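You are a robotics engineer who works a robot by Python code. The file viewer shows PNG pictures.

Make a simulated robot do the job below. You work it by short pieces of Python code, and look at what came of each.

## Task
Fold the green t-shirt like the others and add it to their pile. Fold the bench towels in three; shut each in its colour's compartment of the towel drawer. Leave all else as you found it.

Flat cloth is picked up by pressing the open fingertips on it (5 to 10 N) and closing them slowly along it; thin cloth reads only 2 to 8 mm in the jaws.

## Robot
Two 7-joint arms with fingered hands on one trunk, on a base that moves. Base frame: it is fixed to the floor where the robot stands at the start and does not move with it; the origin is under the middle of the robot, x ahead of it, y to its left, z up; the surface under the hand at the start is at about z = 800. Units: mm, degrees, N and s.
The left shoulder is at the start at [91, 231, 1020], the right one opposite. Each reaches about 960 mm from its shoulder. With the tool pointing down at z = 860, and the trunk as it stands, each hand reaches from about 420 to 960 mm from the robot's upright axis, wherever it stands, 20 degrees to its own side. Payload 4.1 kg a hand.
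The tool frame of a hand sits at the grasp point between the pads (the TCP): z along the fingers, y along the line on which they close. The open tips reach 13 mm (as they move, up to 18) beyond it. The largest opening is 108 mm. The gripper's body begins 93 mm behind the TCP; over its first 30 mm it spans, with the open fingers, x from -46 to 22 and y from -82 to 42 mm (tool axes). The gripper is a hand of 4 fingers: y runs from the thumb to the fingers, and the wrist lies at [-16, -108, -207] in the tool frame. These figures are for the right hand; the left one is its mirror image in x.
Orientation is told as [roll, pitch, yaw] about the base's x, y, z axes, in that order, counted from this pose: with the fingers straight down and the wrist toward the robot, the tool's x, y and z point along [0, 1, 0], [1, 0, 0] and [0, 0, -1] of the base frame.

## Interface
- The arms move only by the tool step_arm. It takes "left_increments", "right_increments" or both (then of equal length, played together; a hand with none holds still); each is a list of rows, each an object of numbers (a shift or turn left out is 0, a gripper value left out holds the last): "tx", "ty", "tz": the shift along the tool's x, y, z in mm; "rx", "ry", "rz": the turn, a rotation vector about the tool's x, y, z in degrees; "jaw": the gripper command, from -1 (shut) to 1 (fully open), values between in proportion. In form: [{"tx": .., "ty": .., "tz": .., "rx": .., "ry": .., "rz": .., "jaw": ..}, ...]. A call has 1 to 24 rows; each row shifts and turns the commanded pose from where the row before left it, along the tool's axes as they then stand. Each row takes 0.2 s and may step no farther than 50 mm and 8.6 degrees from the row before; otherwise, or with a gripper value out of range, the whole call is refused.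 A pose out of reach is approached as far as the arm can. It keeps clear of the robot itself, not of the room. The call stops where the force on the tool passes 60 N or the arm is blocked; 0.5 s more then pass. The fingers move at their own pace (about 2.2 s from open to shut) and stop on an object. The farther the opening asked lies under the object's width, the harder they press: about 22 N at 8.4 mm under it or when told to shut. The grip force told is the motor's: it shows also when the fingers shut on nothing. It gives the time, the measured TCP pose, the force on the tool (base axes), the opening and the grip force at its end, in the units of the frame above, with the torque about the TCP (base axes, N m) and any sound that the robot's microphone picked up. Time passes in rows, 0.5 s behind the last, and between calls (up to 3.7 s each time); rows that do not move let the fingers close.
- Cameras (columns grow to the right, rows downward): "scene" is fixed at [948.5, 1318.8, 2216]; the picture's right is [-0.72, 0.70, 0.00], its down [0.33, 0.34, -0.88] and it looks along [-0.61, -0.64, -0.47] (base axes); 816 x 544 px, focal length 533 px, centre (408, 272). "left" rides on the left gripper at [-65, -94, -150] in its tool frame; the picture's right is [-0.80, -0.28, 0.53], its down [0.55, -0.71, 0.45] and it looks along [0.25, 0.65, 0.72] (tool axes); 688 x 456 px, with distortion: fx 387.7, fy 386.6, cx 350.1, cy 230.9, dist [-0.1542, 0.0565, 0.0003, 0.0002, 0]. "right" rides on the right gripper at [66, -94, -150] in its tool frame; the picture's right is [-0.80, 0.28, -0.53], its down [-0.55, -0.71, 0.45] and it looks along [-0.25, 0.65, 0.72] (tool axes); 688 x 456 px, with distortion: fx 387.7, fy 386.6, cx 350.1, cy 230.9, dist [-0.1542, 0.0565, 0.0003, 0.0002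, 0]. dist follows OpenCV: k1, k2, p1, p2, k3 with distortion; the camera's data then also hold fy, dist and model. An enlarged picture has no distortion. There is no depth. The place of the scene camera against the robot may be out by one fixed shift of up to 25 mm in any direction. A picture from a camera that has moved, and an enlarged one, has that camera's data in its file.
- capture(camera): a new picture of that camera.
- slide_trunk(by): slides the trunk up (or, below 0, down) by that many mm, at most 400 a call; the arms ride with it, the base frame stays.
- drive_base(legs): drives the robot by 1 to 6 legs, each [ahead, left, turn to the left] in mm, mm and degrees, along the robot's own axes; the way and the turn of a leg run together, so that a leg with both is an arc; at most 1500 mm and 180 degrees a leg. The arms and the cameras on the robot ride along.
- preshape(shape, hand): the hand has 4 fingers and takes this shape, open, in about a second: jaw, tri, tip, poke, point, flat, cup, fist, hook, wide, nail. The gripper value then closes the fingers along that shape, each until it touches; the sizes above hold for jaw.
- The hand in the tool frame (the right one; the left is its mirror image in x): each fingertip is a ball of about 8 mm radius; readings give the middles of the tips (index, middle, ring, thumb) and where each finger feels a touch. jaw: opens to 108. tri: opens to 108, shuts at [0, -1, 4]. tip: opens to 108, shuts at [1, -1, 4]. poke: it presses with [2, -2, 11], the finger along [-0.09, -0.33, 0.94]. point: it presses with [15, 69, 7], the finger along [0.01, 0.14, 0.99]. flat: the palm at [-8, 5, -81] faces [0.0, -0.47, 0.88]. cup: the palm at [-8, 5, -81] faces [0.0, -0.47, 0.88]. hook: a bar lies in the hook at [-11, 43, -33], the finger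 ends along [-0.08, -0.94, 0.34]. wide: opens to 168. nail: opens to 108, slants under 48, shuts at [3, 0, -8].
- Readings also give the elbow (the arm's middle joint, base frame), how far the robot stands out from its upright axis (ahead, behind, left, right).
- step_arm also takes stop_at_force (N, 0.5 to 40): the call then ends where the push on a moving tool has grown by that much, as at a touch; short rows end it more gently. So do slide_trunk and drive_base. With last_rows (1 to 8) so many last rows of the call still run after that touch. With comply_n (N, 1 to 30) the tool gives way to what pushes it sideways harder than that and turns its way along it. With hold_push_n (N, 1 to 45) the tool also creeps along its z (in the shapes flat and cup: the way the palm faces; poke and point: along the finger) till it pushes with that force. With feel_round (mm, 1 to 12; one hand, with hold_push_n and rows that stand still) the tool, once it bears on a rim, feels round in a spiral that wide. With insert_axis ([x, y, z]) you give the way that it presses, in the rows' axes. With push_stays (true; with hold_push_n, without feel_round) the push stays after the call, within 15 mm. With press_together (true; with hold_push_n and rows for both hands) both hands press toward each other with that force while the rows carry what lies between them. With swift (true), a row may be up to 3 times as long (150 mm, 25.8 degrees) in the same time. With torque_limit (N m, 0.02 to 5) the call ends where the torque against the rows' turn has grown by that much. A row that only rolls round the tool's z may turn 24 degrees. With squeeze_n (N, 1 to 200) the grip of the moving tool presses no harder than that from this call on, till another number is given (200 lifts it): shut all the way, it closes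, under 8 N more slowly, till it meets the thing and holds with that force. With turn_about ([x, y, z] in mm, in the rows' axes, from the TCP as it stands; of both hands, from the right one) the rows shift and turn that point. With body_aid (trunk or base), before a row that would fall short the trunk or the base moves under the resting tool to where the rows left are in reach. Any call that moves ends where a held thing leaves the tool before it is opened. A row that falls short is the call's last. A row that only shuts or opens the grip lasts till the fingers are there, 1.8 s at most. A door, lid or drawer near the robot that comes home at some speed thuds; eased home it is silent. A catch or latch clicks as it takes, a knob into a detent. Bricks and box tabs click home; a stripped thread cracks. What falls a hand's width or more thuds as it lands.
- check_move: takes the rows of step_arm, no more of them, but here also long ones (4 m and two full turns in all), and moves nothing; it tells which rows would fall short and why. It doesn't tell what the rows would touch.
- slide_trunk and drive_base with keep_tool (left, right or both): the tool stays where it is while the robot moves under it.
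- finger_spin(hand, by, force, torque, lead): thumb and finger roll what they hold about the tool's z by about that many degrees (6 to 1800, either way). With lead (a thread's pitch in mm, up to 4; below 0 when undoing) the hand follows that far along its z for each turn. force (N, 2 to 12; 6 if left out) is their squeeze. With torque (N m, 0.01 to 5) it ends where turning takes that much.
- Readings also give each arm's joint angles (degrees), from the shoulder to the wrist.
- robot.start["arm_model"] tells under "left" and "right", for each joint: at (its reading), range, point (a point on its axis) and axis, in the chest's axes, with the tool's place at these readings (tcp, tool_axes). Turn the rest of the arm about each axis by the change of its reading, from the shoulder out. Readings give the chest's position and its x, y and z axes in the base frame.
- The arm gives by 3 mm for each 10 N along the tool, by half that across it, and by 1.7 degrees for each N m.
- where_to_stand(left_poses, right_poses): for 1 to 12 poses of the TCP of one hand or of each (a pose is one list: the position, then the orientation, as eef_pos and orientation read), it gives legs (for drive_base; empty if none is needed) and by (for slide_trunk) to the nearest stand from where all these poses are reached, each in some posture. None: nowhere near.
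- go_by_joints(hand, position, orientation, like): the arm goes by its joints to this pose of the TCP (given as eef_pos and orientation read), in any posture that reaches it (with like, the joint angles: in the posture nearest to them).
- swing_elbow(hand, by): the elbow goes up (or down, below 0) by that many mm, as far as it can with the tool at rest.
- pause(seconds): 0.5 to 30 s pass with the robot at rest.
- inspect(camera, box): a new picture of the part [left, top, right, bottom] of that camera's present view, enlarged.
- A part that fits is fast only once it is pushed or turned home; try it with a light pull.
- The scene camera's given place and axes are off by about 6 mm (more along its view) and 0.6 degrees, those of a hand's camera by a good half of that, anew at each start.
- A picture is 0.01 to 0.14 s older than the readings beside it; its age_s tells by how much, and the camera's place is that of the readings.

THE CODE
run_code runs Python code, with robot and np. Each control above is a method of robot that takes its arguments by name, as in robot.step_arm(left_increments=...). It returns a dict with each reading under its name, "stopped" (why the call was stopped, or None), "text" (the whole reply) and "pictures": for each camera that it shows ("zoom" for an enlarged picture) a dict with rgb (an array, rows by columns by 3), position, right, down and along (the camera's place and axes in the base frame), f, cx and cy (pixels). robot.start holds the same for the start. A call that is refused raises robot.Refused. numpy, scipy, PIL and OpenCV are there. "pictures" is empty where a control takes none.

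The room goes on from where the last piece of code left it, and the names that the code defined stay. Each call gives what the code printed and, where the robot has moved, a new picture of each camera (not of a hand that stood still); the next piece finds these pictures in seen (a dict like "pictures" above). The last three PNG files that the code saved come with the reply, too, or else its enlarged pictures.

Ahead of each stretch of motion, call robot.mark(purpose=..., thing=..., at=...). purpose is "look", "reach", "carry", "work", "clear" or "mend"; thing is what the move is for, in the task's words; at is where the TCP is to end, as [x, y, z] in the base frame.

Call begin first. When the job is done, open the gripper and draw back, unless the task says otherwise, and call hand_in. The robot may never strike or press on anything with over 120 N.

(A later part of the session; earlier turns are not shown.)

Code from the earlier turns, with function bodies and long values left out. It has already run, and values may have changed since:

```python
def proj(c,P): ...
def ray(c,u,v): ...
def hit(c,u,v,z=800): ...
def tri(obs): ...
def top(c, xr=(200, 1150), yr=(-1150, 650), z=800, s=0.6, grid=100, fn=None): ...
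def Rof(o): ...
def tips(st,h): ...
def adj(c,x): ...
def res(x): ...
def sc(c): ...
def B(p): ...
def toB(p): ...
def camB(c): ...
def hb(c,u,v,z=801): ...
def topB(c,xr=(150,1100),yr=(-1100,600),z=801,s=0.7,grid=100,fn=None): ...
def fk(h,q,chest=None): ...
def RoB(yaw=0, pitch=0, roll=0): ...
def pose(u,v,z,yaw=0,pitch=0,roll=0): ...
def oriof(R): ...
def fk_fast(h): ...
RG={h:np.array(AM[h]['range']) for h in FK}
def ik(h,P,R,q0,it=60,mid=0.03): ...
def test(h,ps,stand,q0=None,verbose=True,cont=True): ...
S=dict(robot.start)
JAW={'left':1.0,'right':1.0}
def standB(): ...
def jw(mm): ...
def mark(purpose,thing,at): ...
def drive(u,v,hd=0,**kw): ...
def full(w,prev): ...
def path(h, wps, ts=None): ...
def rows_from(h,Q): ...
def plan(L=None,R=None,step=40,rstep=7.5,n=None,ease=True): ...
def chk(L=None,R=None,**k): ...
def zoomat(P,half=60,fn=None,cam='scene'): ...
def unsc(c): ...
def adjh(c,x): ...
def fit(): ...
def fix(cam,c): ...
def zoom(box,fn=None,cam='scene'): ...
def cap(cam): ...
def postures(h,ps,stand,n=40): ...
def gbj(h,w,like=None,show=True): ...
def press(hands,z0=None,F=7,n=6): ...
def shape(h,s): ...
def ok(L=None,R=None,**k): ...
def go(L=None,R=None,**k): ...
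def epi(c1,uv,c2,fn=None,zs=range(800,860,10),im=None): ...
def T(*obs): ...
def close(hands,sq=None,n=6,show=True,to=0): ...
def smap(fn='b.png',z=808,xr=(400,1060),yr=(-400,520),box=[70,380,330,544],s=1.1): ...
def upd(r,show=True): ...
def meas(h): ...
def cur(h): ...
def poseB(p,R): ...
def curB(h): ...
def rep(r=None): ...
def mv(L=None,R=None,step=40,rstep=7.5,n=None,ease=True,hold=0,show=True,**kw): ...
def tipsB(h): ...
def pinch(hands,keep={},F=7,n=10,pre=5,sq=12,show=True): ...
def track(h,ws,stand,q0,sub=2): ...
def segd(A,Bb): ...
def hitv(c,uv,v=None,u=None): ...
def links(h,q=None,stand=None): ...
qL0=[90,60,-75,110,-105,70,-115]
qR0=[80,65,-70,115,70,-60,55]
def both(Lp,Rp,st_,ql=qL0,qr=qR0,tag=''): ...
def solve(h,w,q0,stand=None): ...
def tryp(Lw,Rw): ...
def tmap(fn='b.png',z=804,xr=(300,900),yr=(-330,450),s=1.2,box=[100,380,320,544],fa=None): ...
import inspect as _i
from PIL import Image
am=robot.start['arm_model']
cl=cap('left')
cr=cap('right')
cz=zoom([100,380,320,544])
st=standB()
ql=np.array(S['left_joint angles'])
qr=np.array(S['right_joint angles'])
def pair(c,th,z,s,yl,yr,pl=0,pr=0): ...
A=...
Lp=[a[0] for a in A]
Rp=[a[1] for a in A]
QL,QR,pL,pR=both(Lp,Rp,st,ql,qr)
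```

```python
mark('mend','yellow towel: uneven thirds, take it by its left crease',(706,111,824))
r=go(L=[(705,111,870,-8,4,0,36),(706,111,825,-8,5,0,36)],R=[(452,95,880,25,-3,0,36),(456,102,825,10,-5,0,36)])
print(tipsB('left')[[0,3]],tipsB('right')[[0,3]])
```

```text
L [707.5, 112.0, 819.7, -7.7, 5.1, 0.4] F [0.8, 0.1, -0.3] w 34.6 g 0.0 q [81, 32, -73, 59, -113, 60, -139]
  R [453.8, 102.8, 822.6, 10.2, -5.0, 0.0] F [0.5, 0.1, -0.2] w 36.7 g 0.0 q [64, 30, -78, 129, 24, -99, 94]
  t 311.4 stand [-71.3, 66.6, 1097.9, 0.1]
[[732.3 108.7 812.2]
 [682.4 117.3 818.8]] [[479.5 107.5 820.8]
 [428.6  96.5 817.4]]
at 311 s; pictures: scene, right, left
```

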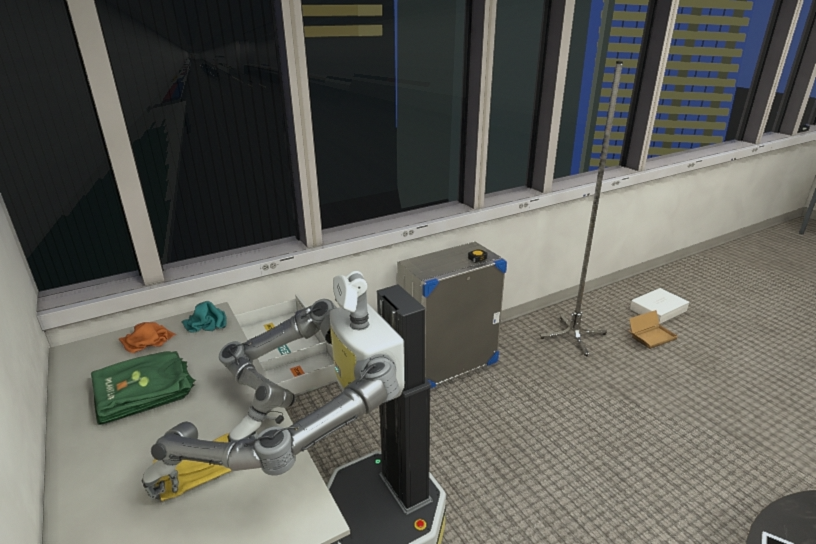

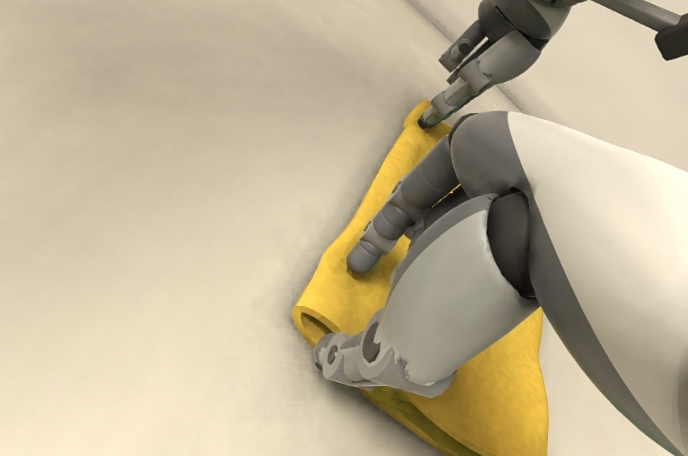

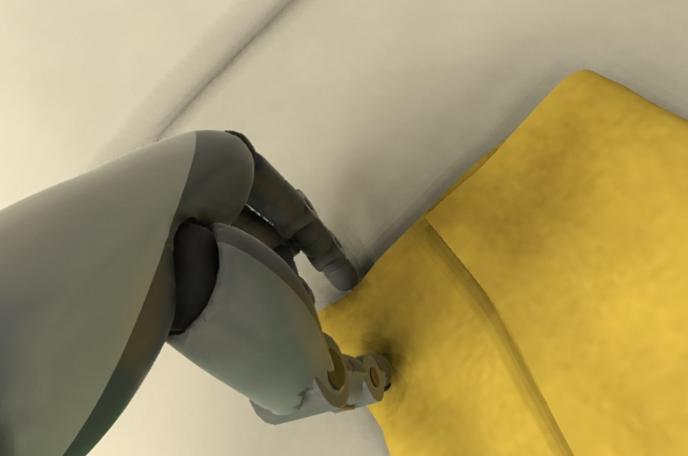

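```python
r=pinch(['left','right'],keep={'left':-0.7,'right':0.7},F=5,sq=14,pre=3,n=8)
A=[pair((583,80),5,925,108,-5,8,0,-5),pair((620,48),35,1060,108,15,22,-8,-8),pair((690,35),82,1135,108,45,50,-15,-15)]
if S['left_width']>1.5 and S['right_width']>1.5:
    mark('mend','yellow towel: lift so that the flap drops open',A[-1][0])
    r=go(L=[a[0] for a in A],R=[a[1] for a in A],step=32)
    c=zoom([60,300,330,480],'a.png')
```

```text
L [696.7, 113.1, 816.7, -7.9, 5.1, 0.1] F [1.1, -0.0, 5.7] w 14.0 g 14.1 q [80, 33, -74, 63, -114, 61, -137]
  R [464.2, 105.0, 815.5, 10.5, -5.1, 0.0] F [-1.1, 0.1, 5.1] w 13.4 g 14.2 q [63, 30, -78, 127, 24, -96, 93]
  t 314.3 stand [-71.3, 66.6, 1097.1, 0.1]
  L [705.0, 142.4, 1130.9, 44.5, -15.1, 0.3] F [-0.6, -0.5, 0.2] w 5.4 g 13.6 q [111, 30, -78, 56, -123, 101, -96]
  R [675.8, -74.4, 1134.1, 49.6, -14.9, 0.2] F [-0.3, 0.1, 0.0] w 5.2 g 14.0 q [77, 52, -36, 92, 86, -70, 5]
  t 318.9 stand [-71.3, 66.6, 1097.6, 0.1]
at 319 s; pictures: scene, right, left, a.png
```

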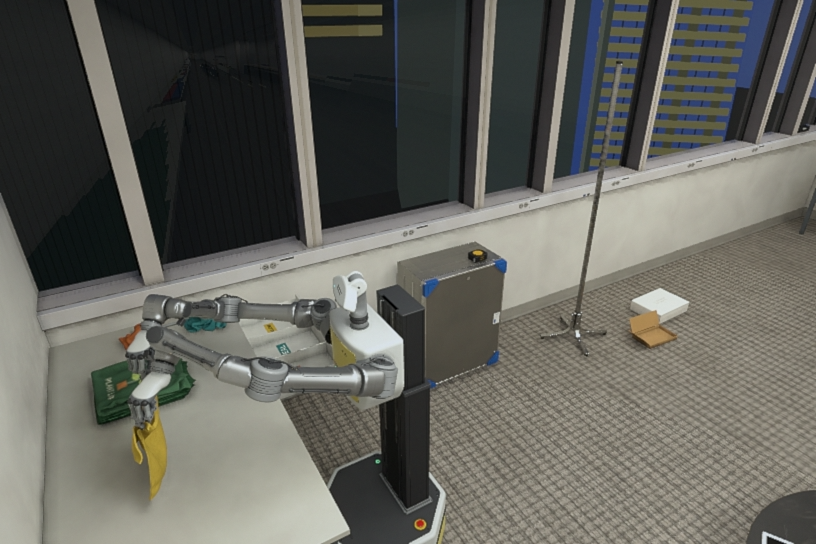

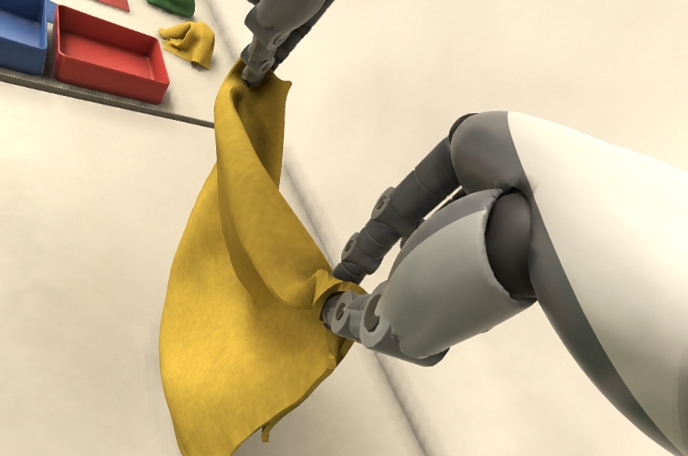

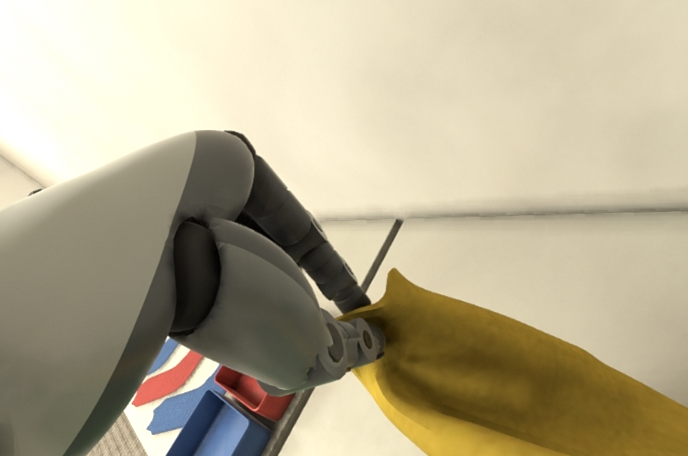

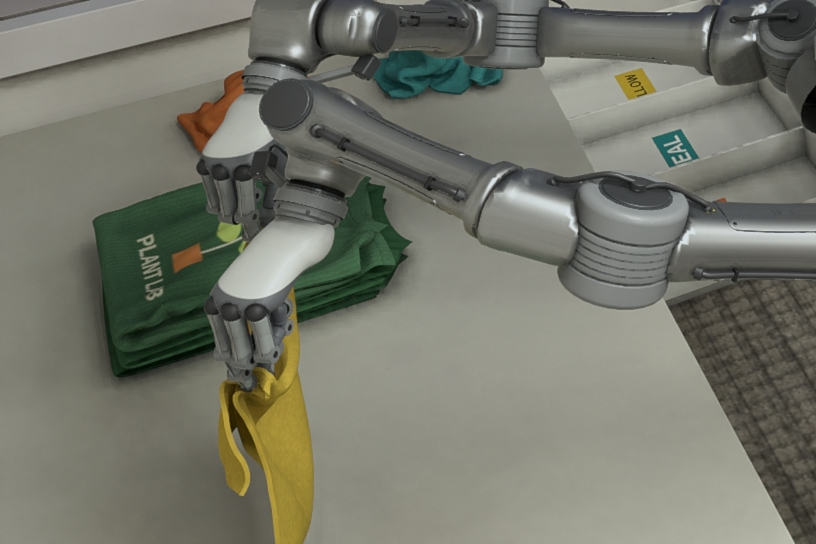

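```python
A=[pair((725,35),90,1088,110,50,55,-14,-14),pair((600,35),90,950,112,55,60,-8,-8),pair((440,35),90,828,114,60,65,-3,-3)]
mark('mend','yellow towel: lay it down opened',A[-1][0])
r=go(L=[a[0] for a in A],R=[a[1] for a in A],step=35,show=False)
mark('reach','yellow towel: its free far edge',(690,160,900))
r=go(L=[(440,152,829,60,-3,0,36)],R=[(440,-82,829,65,-3,0,36)],n=4,ease=False,show=False)
r=go(L=[(445,165,880,50,-3,0,40),(560,170,930,20,0,0,40),(660,170,915,0,0,0,40)],R=[(445,-95,880,55,-3,0,40),(560,-100,930,20,0,0,40),(660,-100,915,0,0,0,40)])
c=tmap(fa='a.png')
```

```text
L [662.2, 168.8, 911.4, -0.0, 0.1, -0.1] F [-0.0, -0.8, 0.3] w 39.6 g 0.1 q [99, 48, -95, 82, -105, 56, -116]
  R [659.2, -100.7, 913.1, -0.4, 0.4, -0.2] F [-0.2, 0.4, 0.0] w 37.9 g 0.1 q [62, 45, -49, 104, 44, -88, 62]
  t 329.1 stand [-71.3, 66.6, 1098.0, 0.1]
at 329 s; pictures: scene, right, left, a.png, b.png
```

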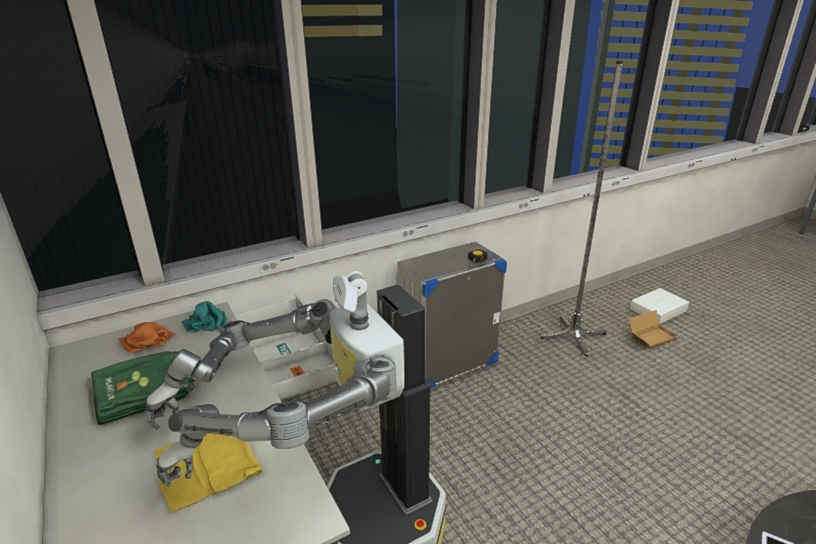

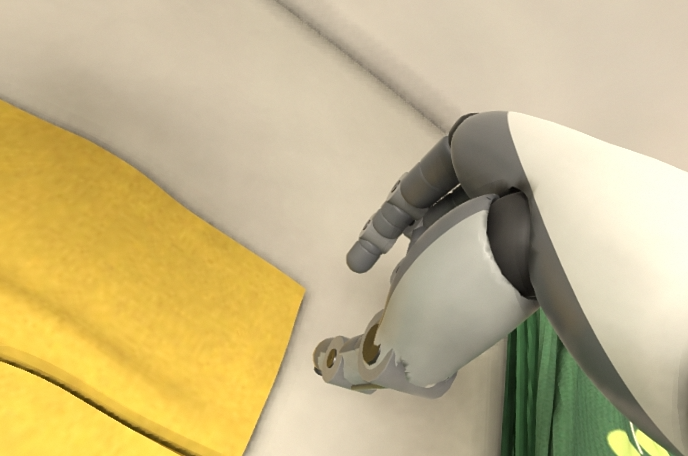

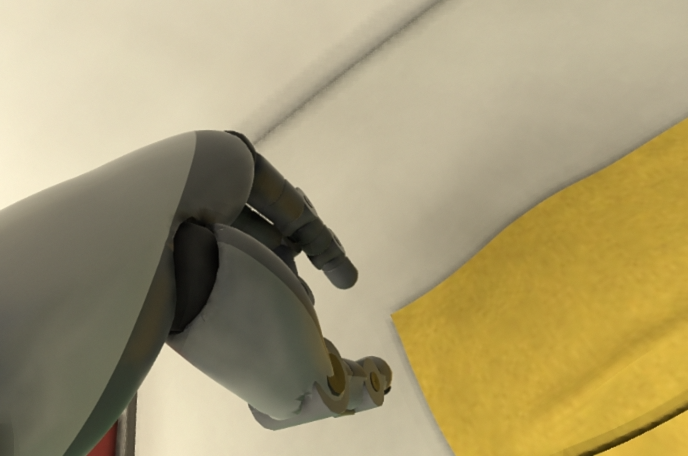

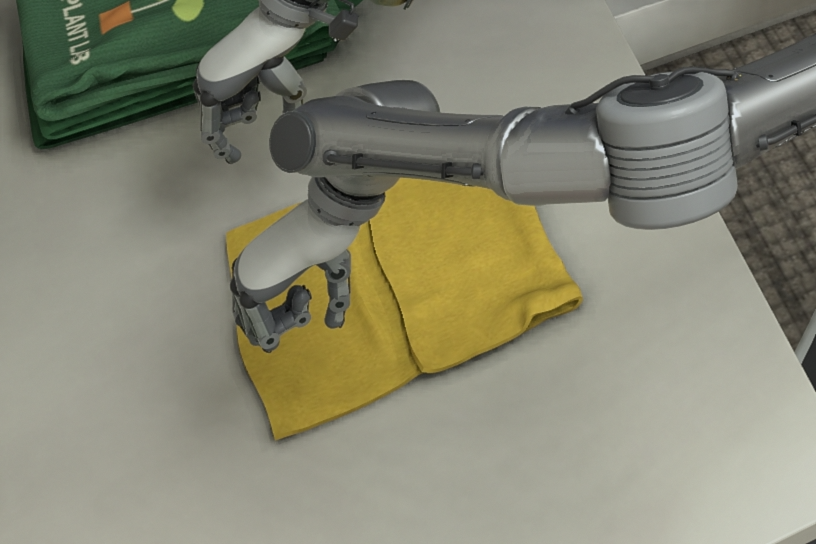

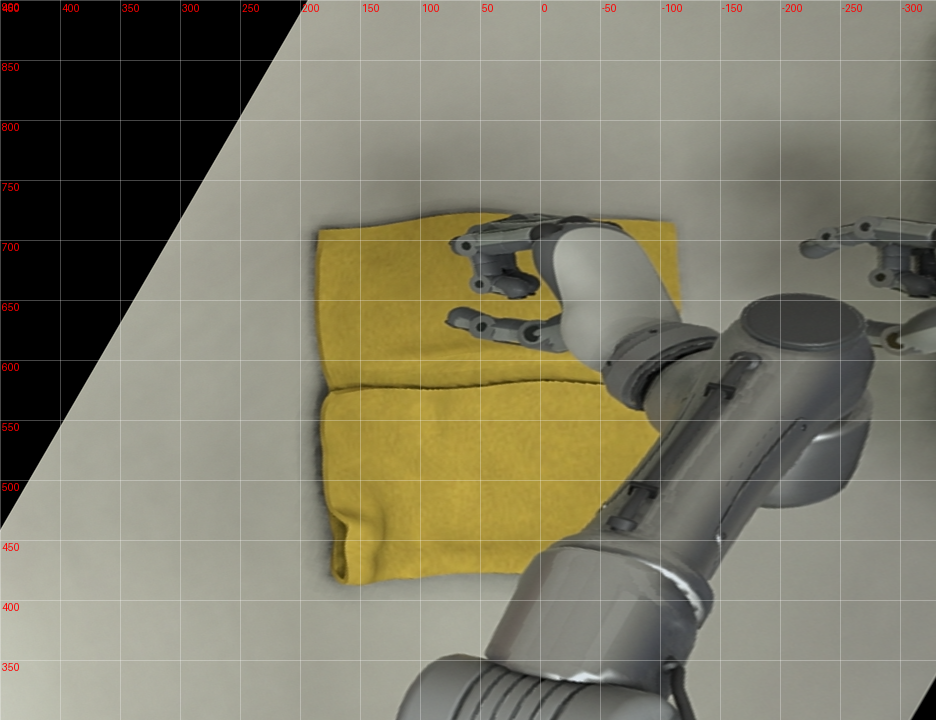

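```python
cl=fix('left',seen['left']);cr=fix('right',seen['right'])
print(hb(cl,391,314,804),hb(cr,305,289,804))
st=standB();ql=np.array(S['left_joint angles']);qr=np.array(S['right_joint angles'])
Lp=[(675,167,815,0,0,0),(590,167,895,0,-10,0),(482,165,835,0,-22,0)];Rp=[(680,-95,815,0,0,0),(590,-95,895,0,-10,0),(485,-97,835,0,-22,0)]
QL,QR,_,_=both(Lp,Rp,st,ql,qr);print(QL[-1].round(),QR[-1].round())
mark('reach','yellow towel: far corners',(688,167,818))
r=go(L=[(684,167,860,0,1,0,36),(687,167,821,0,2,0,36)],R=[(688,-95,860,0,1,0,36),(694,-95,819,0,2,0,36)])
print(tipsB('left')[[0,3]],tipsB('right')[[0,3]])
```

```text
[709.63359079 186.56544345 804.        ] [ 713.57447966 -108.06949229  804.        ]
 [-7.12927707e+01  6.66244763e+01  1.09800000e+03  1.00000000e-01] [0. 0. 0. 0. 0.] [0. 0. 0. 0. 0.] [262, 262, 262, 262, 262]
[  95.   45. -102.  130. -154.   86.  -61.] [ 35.  51. -61. 137.  -4. -89.  80.]
  L [687.9, 167.0, 815.3, -0.1, 1.9, 0.0] F [-0.5, -0.0, 0.3] w 33.8 g 0.0 q [91, 41, -97, 72, -107, 50, -119]
  R [694.0, -98.5, 816.4, -0.3, 1.9, -0.2] F [0.2, 0.5, 0.5] w 35.0 g 0.0 q [58, 40, -54, 92, 39, -77, 59]
  t 330.3 stand [-71.3, 66.6, 1099.5, 0.1]
[[714.  167.1 809.5]
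 [660.5 169.2 813.3]] [[ 719.8  -98.6  810.1]
 [ 667.  -100.2  814.6]]
at 330 s; pictures: scene, right, left
```

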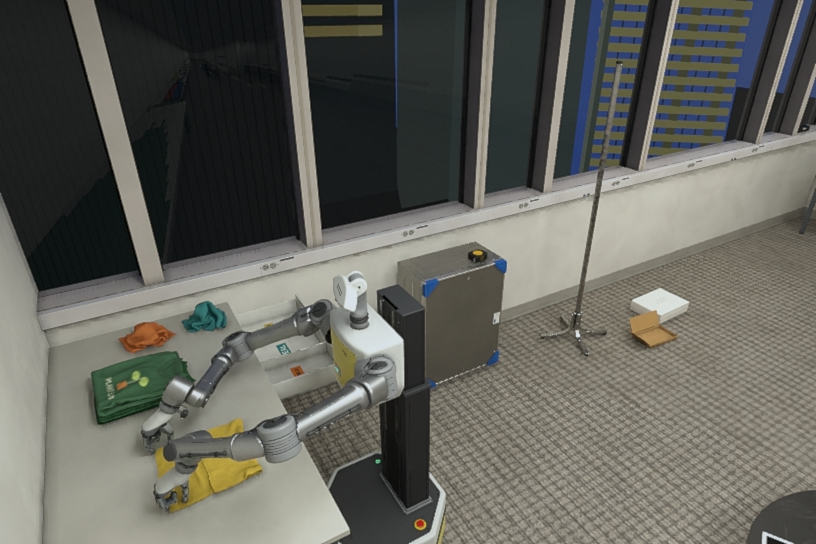

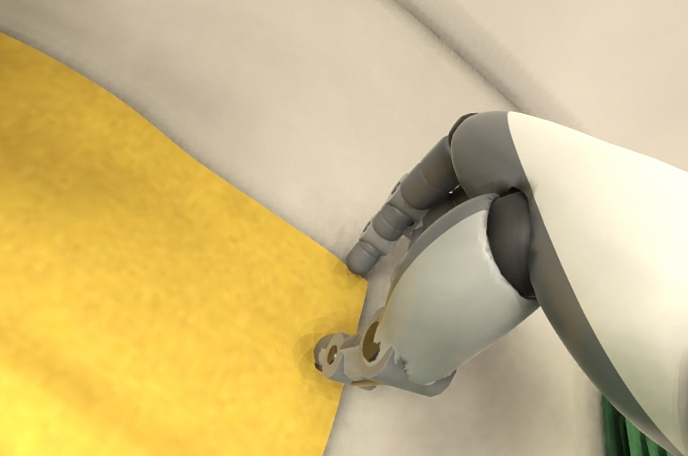

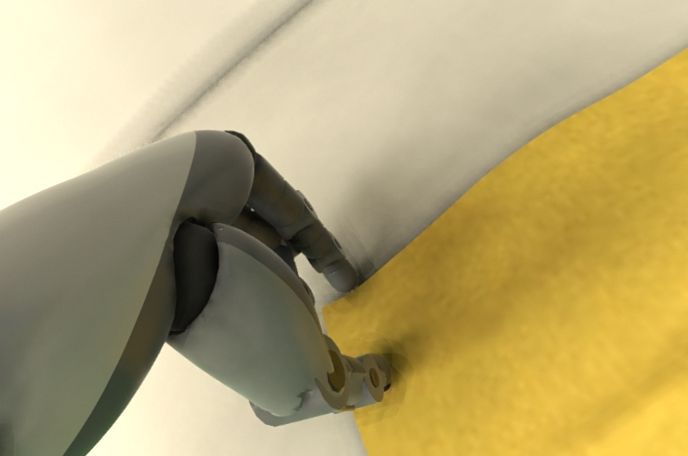

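```python
def pinch(hands,keep={},F=7,n=10,pre=5,sq=12,show=True,shift={}):
    kw={}
    for h in hands:
        w0=(JAW[h]+1)*54;k=keep.get(h,0);sx,sy=shift.get(h,(0,0))
        kw[h+'_increments']=[dict(tx=sx,ty=sy,jaw=JAW[h])]+[dict(jaw=JAW[h])]*(pre-1)+[dict(ty=k*(w0-6)/2/n,jaw=jw(w0*(1-(i+1)/n))) for i in range(n)]+[dict(jaw=-1.)]*1
        JAW[h]=-1.
    return upd(robot.step_arm(hold_push_n=F,squeeze_n=sq,**kw),show)
mark('work','yellow towel: fold the last third over',(482,165,835))
r=pinch(['left','right'],keep={'left':-0.7,'right':-0.7},F=5,sq=14,pre=3,n=8,shift={'right':(7,-2)})
if S['left_width']>1.5 and S['right_width']>1.5:
    r=go(L=[(660,167,862,0,-2,0),(595,166,897,0,-10,0),(525,165,878,0,-18,0),(482,165,840,0,-22,0)],R=[(662,-92,862,0,-2,0),(595,-93,897,0,-10,0),(525,-94,878,0,-18,0),(484,-95,840,0,-22,0)],step=28)
    c=tmap(fa='a.png',z=812)
```

```text
L [679.0, 166.1, 813.0, -0.0, 1.9, -0.2] F [-0.6, 1.2, 5.9] w 10.6 g 14.2 q [91, 41, -97, 74, -109, 50, -116]
  R [681.7, -90.9, 814.2, -0.3, 1.8, -0.1] F [1.6, 0.6, 4.7] w 14.0 g 14.0 q [57, 39, -54, 94, 38, -78, 60]
  t 333.3 stand [-71.3, 66.6, 1098.0, 0.1]
  L [481.7, 164.9, 840.0, -0.4, -21.5, 0.4] F [0.8, 0.5, -1.4] w 8.9 g 14.0 q [93, 47, -99, 132, -153, 88, -63]
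  R [482.2, -94.3, 838.2, -0.1, -21.5, 0.1] F [-0.1, -0.2, -0.4] w 9.5 g 13.7 q [36, 50, -61, 139, -4, -92, 80]
  t 336.8 stand [-71.3, 66.6, 1096.8, 0.1]
at 337 s; pictures: scene, right, left, a.png, b.png
```

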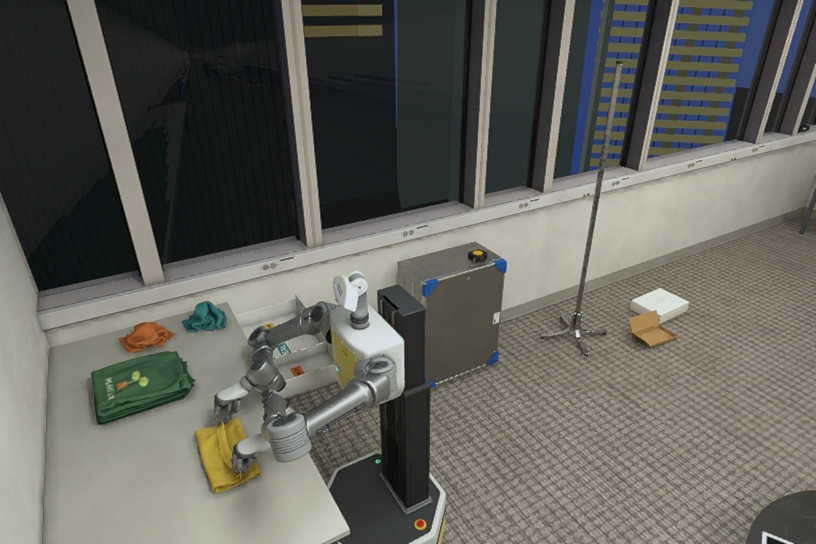

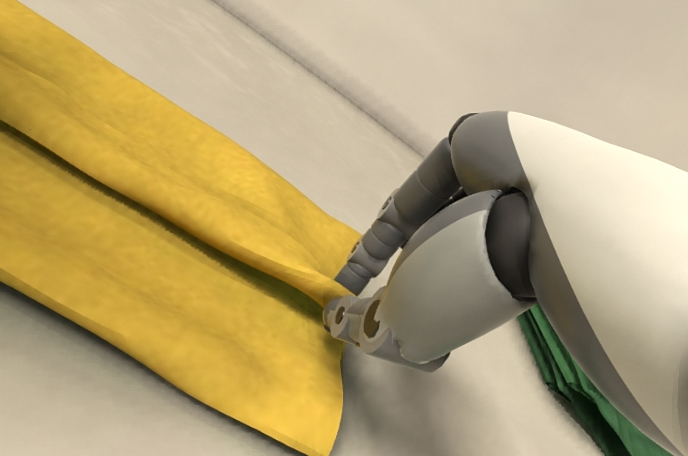

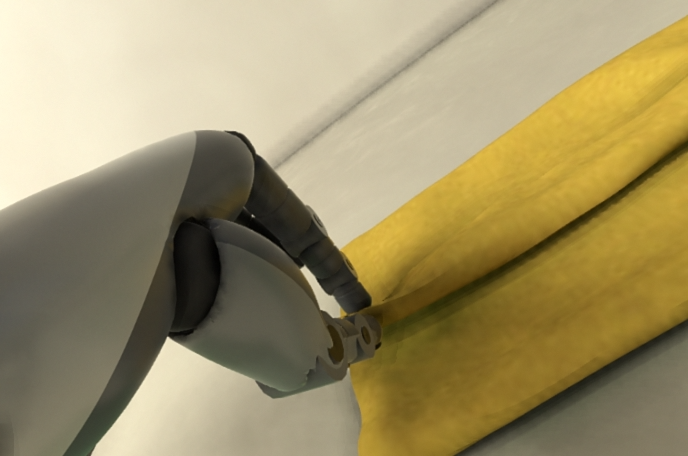

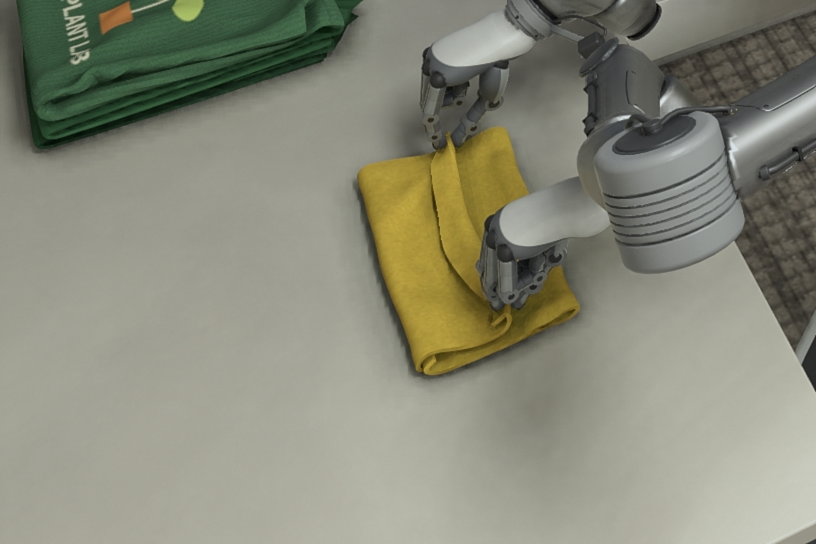

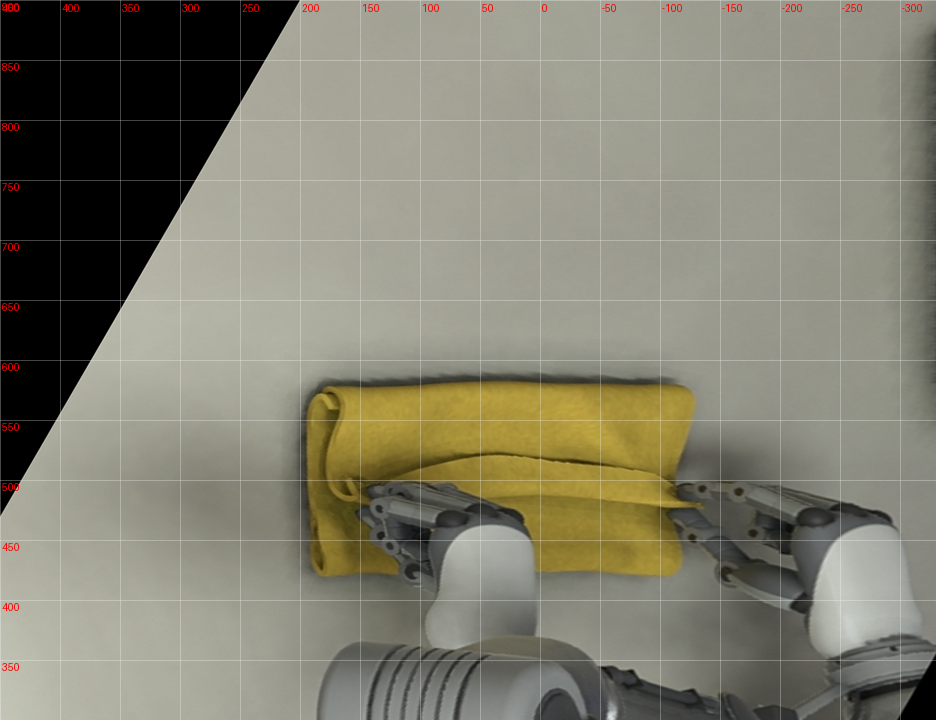

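```python
mark('clear','yellow towel: let the edge unroll',(425,165,890))
def rel(v): return [(470,v,836,0,-10,0,22),(446,v,836,0,0,0,30),(420,v,840,0,3,0,32),(425,v,885,0,3,0,36)]
r=go(L=rel(163),R=rel(-93),step=18)
c=tmap(fa='a.png',z=815)
```

```text
CHECK: ['right hand would fall short: row 6, 7, 8 (row 6: joint 4, 6 at its end (1 is at the shoulder); short by 12.0 mm and 0.0 degrees; another posture of the arm reaches the last pose; with body_aid the robot looks for a place from which the rows are in reach)']
Traceback (most recent call last):
  File "code121", line 3, in <module>
    r=go(L=rel(163),R=rel(-93),step=18)
  File "code27", line 11, in go
    if not ok(L,R,**pk): raise RuntimeError('not in reach, nothing moved')
                         ^^^^^^^^^^^^^^^^^^^^^^^^^^^^^^^^^^^^^^^^^^^^^^^^^
RuntimeError: not in reach, nothing moved
at 337 s; pictures: scene
```

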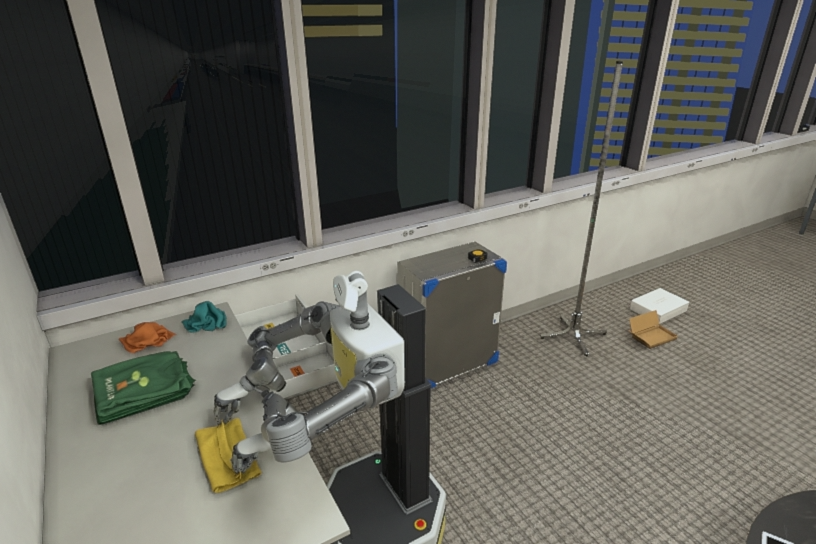

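```python
Rr=[(470,-93,836,3,-10,0,22),(446,-94,836,12,-1,0,30),(422,-97,840,22,1,0,32),(440,-100,890,40,0,0,36)]
Ll=[(470,163,836,0,-10,0,22),(446,163,836,0,0,0,30),(420,163,840,-5,3,0,32),(440,170,890,-15,2,0,36)]
r=go(L=Ll,R=Rr,step=18)
c=tmap(fa='a.png',z=815)
```

```text
STOPPED: stopped in row 9 (right hand): the arm was blocked; the commanded pose is now the measured one
  L [428.9, 169.8, 874.4, -12.7, 2.6, 0.2] F [0.2, 0.1, 0.2] w 34.5 g 0.0 q [101, 58, -97, 127, -119, 62, -92]
  R [429.3, -98.5, 869.6, 36.3, 1.1, -0.1] F [0.6, -0.9, -0.2] w 34.1 g 0.0 q [29, 39, -22, 143, 48, -101, 30]
  t 339.4 stand [-71.3, 66.7, 1096.8, 0.1]
at 339 s; pictures: scene, right, left, a.png, b.png
```

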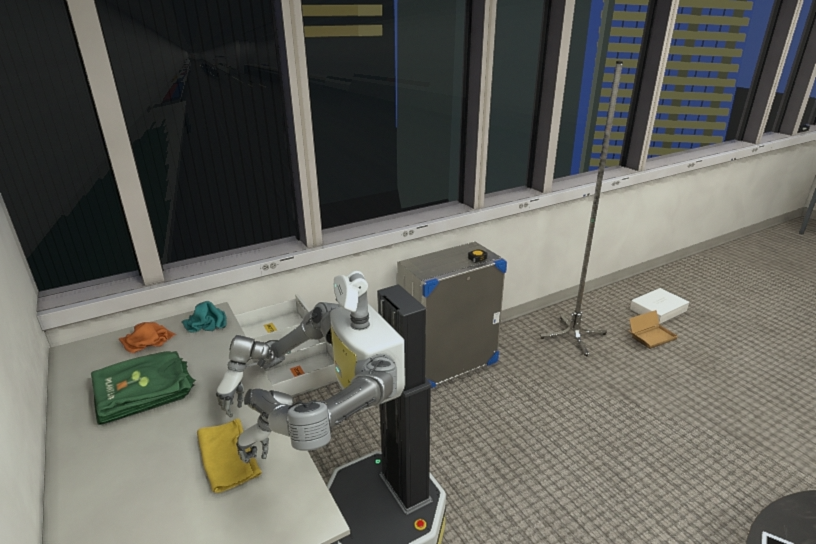

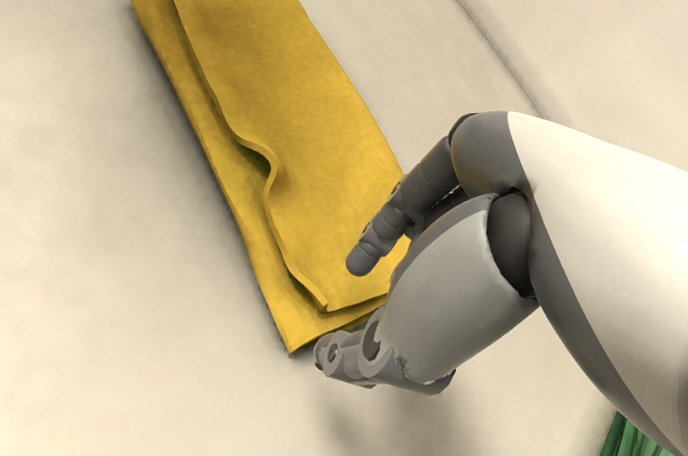

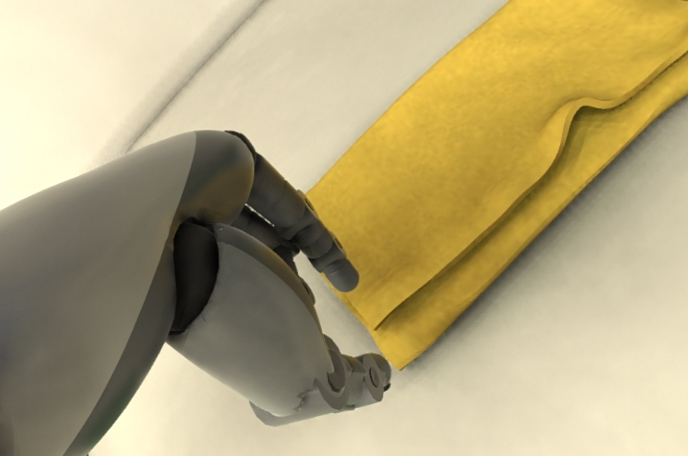

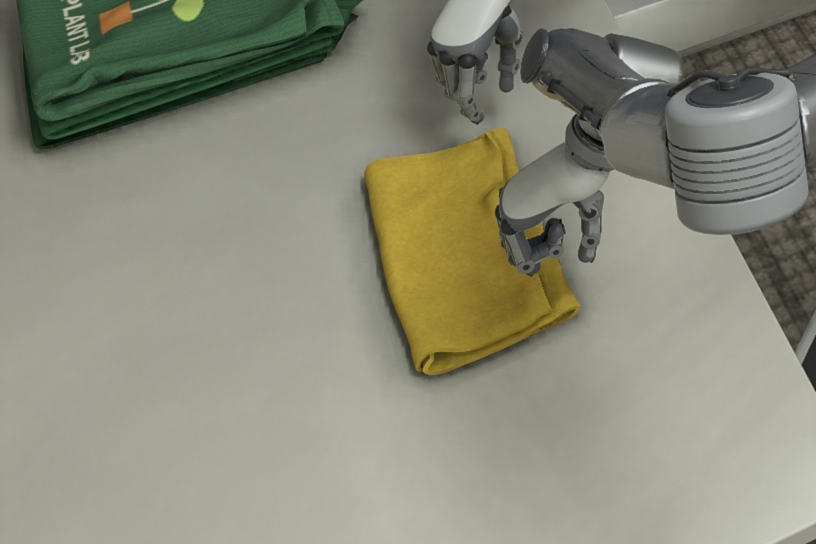

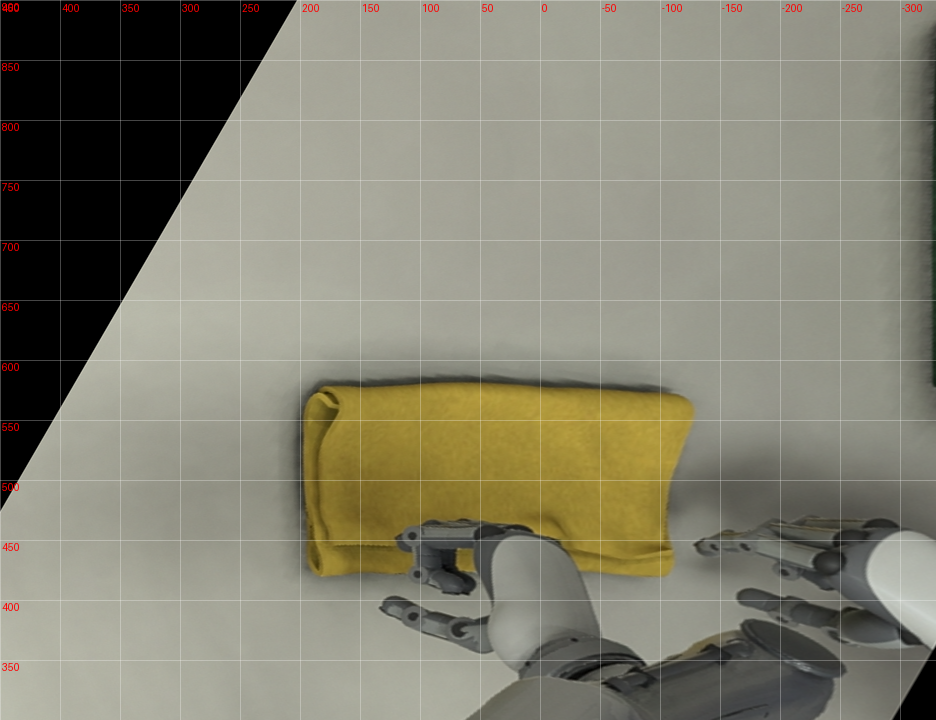

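```python
print(r['text'])
print(links('right').round(),links('left').round())
c=zoom([200,270,400,420],'a.png')
```

```text
time: 339.4
left_eef_pos: [457.1, 61.8, 874.4]
left_orientation: [0.2, 2.6, -26.6]
left_contact_force: [0.2, 0.1, 0.2]
left_moment: [0.01, -0.01, -0.01]
left_width: 34.5
left_finger_force: 0.0
left_shape: tip
left_fingertips: [[-1.7, 26.7, 4.6], [9.1, -4.2, -50.3], [27.6, -7.6, -58.6], [1.5, -26.2, 3.3]]
left_joint angles: [101.3, 58.1, -97.2, 126.8, -119.1, 62.1, -91.9]
left_elbow: [436.8, 406.7, 1241.0]
right_eef_pos: [393.1, -198.8, 869.6]
right_orientation: [-0.1, 1.1, 22.4]
right_contact_force: [0.4, -1.0, -0.2]
right_moment: [0.05, 0.0, 0.0]
right_width: 34.1
right_finger_force: 0.0
right_shape: tip
right_fingertips: [[-0.1, 24.8, 4.0], [-9.8, -4.8, -51.0], [-26.8, -8.1, -60.1], [-1.2, -25.6, 2.7]]
right_joint angles: [28.8, 39.0, -22.3, 143.2, 48.4, -101.4, 30.2]
right_elbow: [114.1, -424.9, 847.7]
left joints allow a turn about the tool's z of: [40.0, -310.0]
right joints allow a turn about the tool's z of: [20.0, -230.0]
the right forearm leant on something, up to 23 N
trunk travel left (down, up): [-604.0, 336.0]
robot x, y, heading: [-53.2, 81.9, -13.8]
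stands out: [558.0, 289.0, 510.0, 534.0]
chest position: [-48.3, 80.3, 1096.8]
chest axes: [[0.9713, -0.2379, -0.003], [0.2379, 0.9713, 0.0], [0.0029, -0.0007, 1.0]]
stops so far: 1
stopped in row 9 (right hand): the arm was blocked; the commanded pose is now the measured one
[[   6. -169. 1100.]
 [ 207. -384.  852.]
 [ 346. -171. 1081.]
 [ 422.  -97.  872.]] [[  16.  301. 1122.]
 [ 320.  502. 1244.]
 [ 328.  208. 1088.]
 [ 422.  171.  877.]]
at 339 s; pictures: a.png
```

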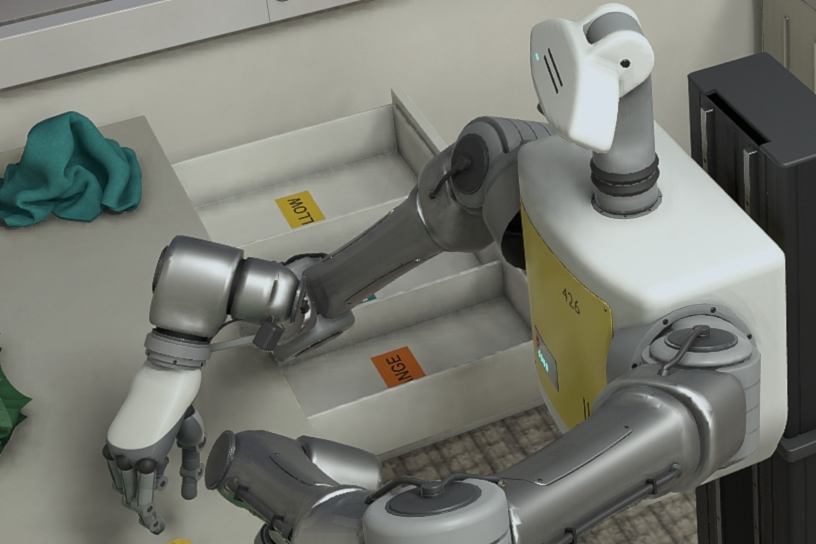

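```python
mark('mend','raise the right elbow off the bench edge',(429,-98,870))
r=upd(robot.swing_elbow(hand='right',by=230))
print(links('right').round())
st=standB();ql=np.array(S['left_joint angles']);qr=np.array(S['right_joint angles'])
e,p,Q=track('right',[poseB(*meas('right')),(480,-95,880,75,0,0),(500,-92,825,90,0,0)],st,qr,sub=3);print(e.round(),Q.round(),p[:,1].round())
for like in ([78,65,-80,115,110,-55,-40],[90,50,-80,110,110,-55,-30]):
    q,e=solve('left',(495,185,910,-80,0,0),like);print(q.round(),e)
    for t in np.linspace(0,1,9): 
        qq=ql*(1-t)+q*t;print(links('left',qq)[1:].round().tolist())
```

```text
L [428.5, 169.2, 873.5, -12.8, 2.8, 0.3] F [0.1, -0.5, -0.2] w 34.5 g 0.0 q [101, 58, -97, 127, -119, 62, -92]
  R [428.8, -98.9, 869.7, 36.1, 1.1, -0.2] F [-0.1, -0.8, 0.2] w 34.4 g 0.0 q [41, 63, -44, 144, 52, -77, 46]
  t 340.6 stand [-71.3, 66.6, 1094.9, 0.1]
[[  10. -169. 1101.]
 [ 215. -474.  990.]
 [ 346. -170. 1081.]
 [ 422.  -97.  873.]]
[0. 0. 0. 0. 0. 0. 0.] [[  27.   26.  -15.  141.   44. -112.   20.]
 [  29.   29.  -12.  136.   55. -107.    9.]
 [  32.   31.  -10.  130.   65. -104.   -2.]
 [  36.   32.  -10.  122.   74. -103.  -14.]
 [  36.   32.  -12.  119.   76. -102.  -21.]
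 [  36.   32.  -13.  115.   78. -101.  -27.]
 [  36.   32.  -15.  111.   79. -100.  -34.]] [[ 207. -316.  805.]
 [ 218. -329.  820.]
 [ 233. -338.  838.]
 [ 252. -343.  858.]
 [ 251. -343.  858.]
 [ 252. -342.  858.]
 [ 254. -341.  859.]]
[ 84.  66. -79. 119. 104. -45. -14.] 0.00016316709753254384
[[320.0, 501.0, 1242.0], [327.0, 207.0, 1087.0], [422.0, 170.0, 876.0]]
[[318.0, 510.0, 1233.0], [323.0, 200.0, 1115.0], [327.0, 97.0, 905.0]]
[[316.0, 518.0, 1223.0], [334.0, 196.0, 1145.0], [294.0, 23.0, 992.0]]
[[312.0, 527.0, 1214.0], [359.0, 198.0, 1172.0], [340.0, -20.0, 1091.0]]
[[309.0, 535.0, 1205.0], [395.0, 209.0, 1187.0], [440.0, -17.0, 1149.0]]
[[305.0, 543.0, 1196.0], [432.0, 228.0, 1188.0], [545.0, 29.0, 1138.0]]
[[300.0, 551.0, 1187.0], [465.0, 251.0, 1174.0], [602.0, 95.0, 1067.0]]
[[295.0, 559.0, 1179.0], [486.0, 275.0, 1148.0], [582.0, 153.0, 973.0]]
[[289.0, 567.0, 1171.0], [492.0, 294.0, 1117.0], [495.0, 185.0, 910.0]]
[ 86.  66. -81. 119. 105. -44. -15.] 0.00016992880885807385
[[320.0, 501.0, 1242.0], [327.0, 207.0, 1087.0], [422.0, 170.0, 876.0]]
[[318.0, 510.0, 1234.0], [323.0, 200.0, 1115.0], [327.0, 98.0, 904.0]]
[[315.0, 518.0, 1226.0], [334.0, 196.0, 1145.0], [294.0, 25.0, 990.0]]
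[[312.0, 526.0, 1217.0], [360.0, 198.0, 1172.0], [339.0, -19.0, 1087.0]]
[[308.0, 534.0, 1209.0], [395.0, 209.0, 1187.0], [439.0, -17.0, 1145.0]]
[[304.0, 542.0, 1202.0], [433.0, 227.0, 1188.0], [543.0, 28.0, 1135.0]]
[[300.0, 550.0, 1194.0], [465.0, 251.0, 1174.0], [600.0, 94.0, 1064.0]]
[[295.0, 557.0, 1187.0], [486.0, 274.0, 1148.0], [581.0, 152.0, 973.0]]
[[289.0, 565.0, 1180.0], [492.0, 294.0, 1117.0], [495.0, 185.0, 910.0]]
at 341 s; pictures: scene
```

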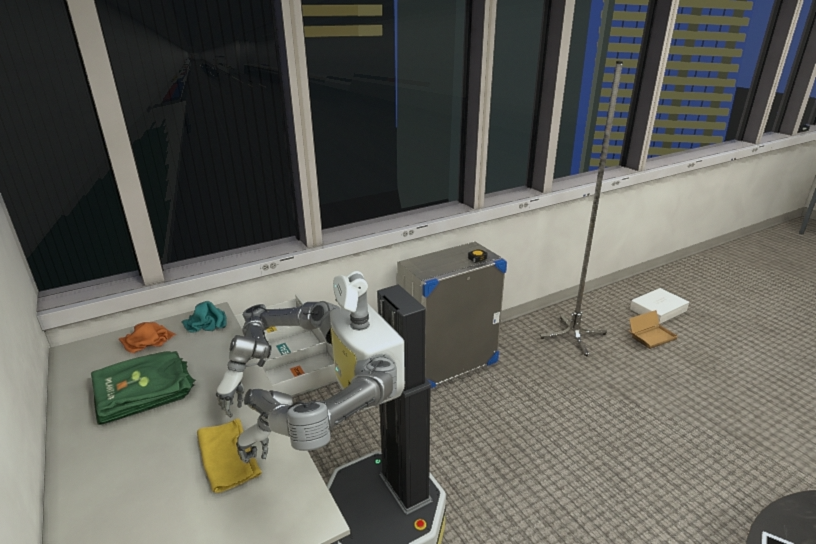

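```python
_rep0=rep
def rep(r=None):
    _rep0(r)
    if r is not None:
        for l in r['text'].split('\n'):
            if any(w in l.lower() for w in('leant','bump','struck','hit ')): print('  !!',l[:300])
    print('  elbows',toB(np.array(S['left_elbow'])).round(),toB(np.array(S['right_elbow'])).round())
mark('reach','yellow towel: both ends of the packet',(498,-92,880))
r=go(R=[(490,-105,880,55,0,0,44),(500,-100,875,90,3,0,44)],step=35)
try:
    r=gbj('left',(498,180,905,-88,3,0),like=[80,64,-76,118,108,-50,-25])
except robot.Refused as e: print('REFUSED',e)
```

```text
L [428.4, 169.2, 873.4, -12.8, 2.8, 0.3] F [0.3, -1.3, -0.2] w 34.5 g 0.1 q [101, 58, -97, 127, -119, 62, -92]
  R [500.3, -99.4, 874.7, 90.2, 2.9, 0.2] F [-0.4, -0.4, 0.2] w 42.5 g 0.0 q [56, 59, -44, 115, 99, -73, -28]
  t 342.9 stand [-71.3, 66.6, 1097.4, 0.1]
  elbows [ 326.  500. 1243.] [ 278. -443. 1032.]
  L [498.0, 180.1, 905.1, -88.0, 2.9, 0.1] F [0.9, -0.8, -0.7] w 34.7 g 0.1 q [83, 64, -76, 117, 108, -52, -23]
  R [500.4, -99.1, 874.7, 90.0, 3.0, 0.0] F [-0.3, -0.2, 0.4] w 42.5 g 0.1 q [56, 59, -44, 116, 99, -73, -28]
  t 347.8 stand [-71.3, 66.6, 1097.6, 0.1]
  elbows [ 306.  555. 1161.] [ 278. -443. 1032.]
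at 348 s; pictures: scene, right, left
```

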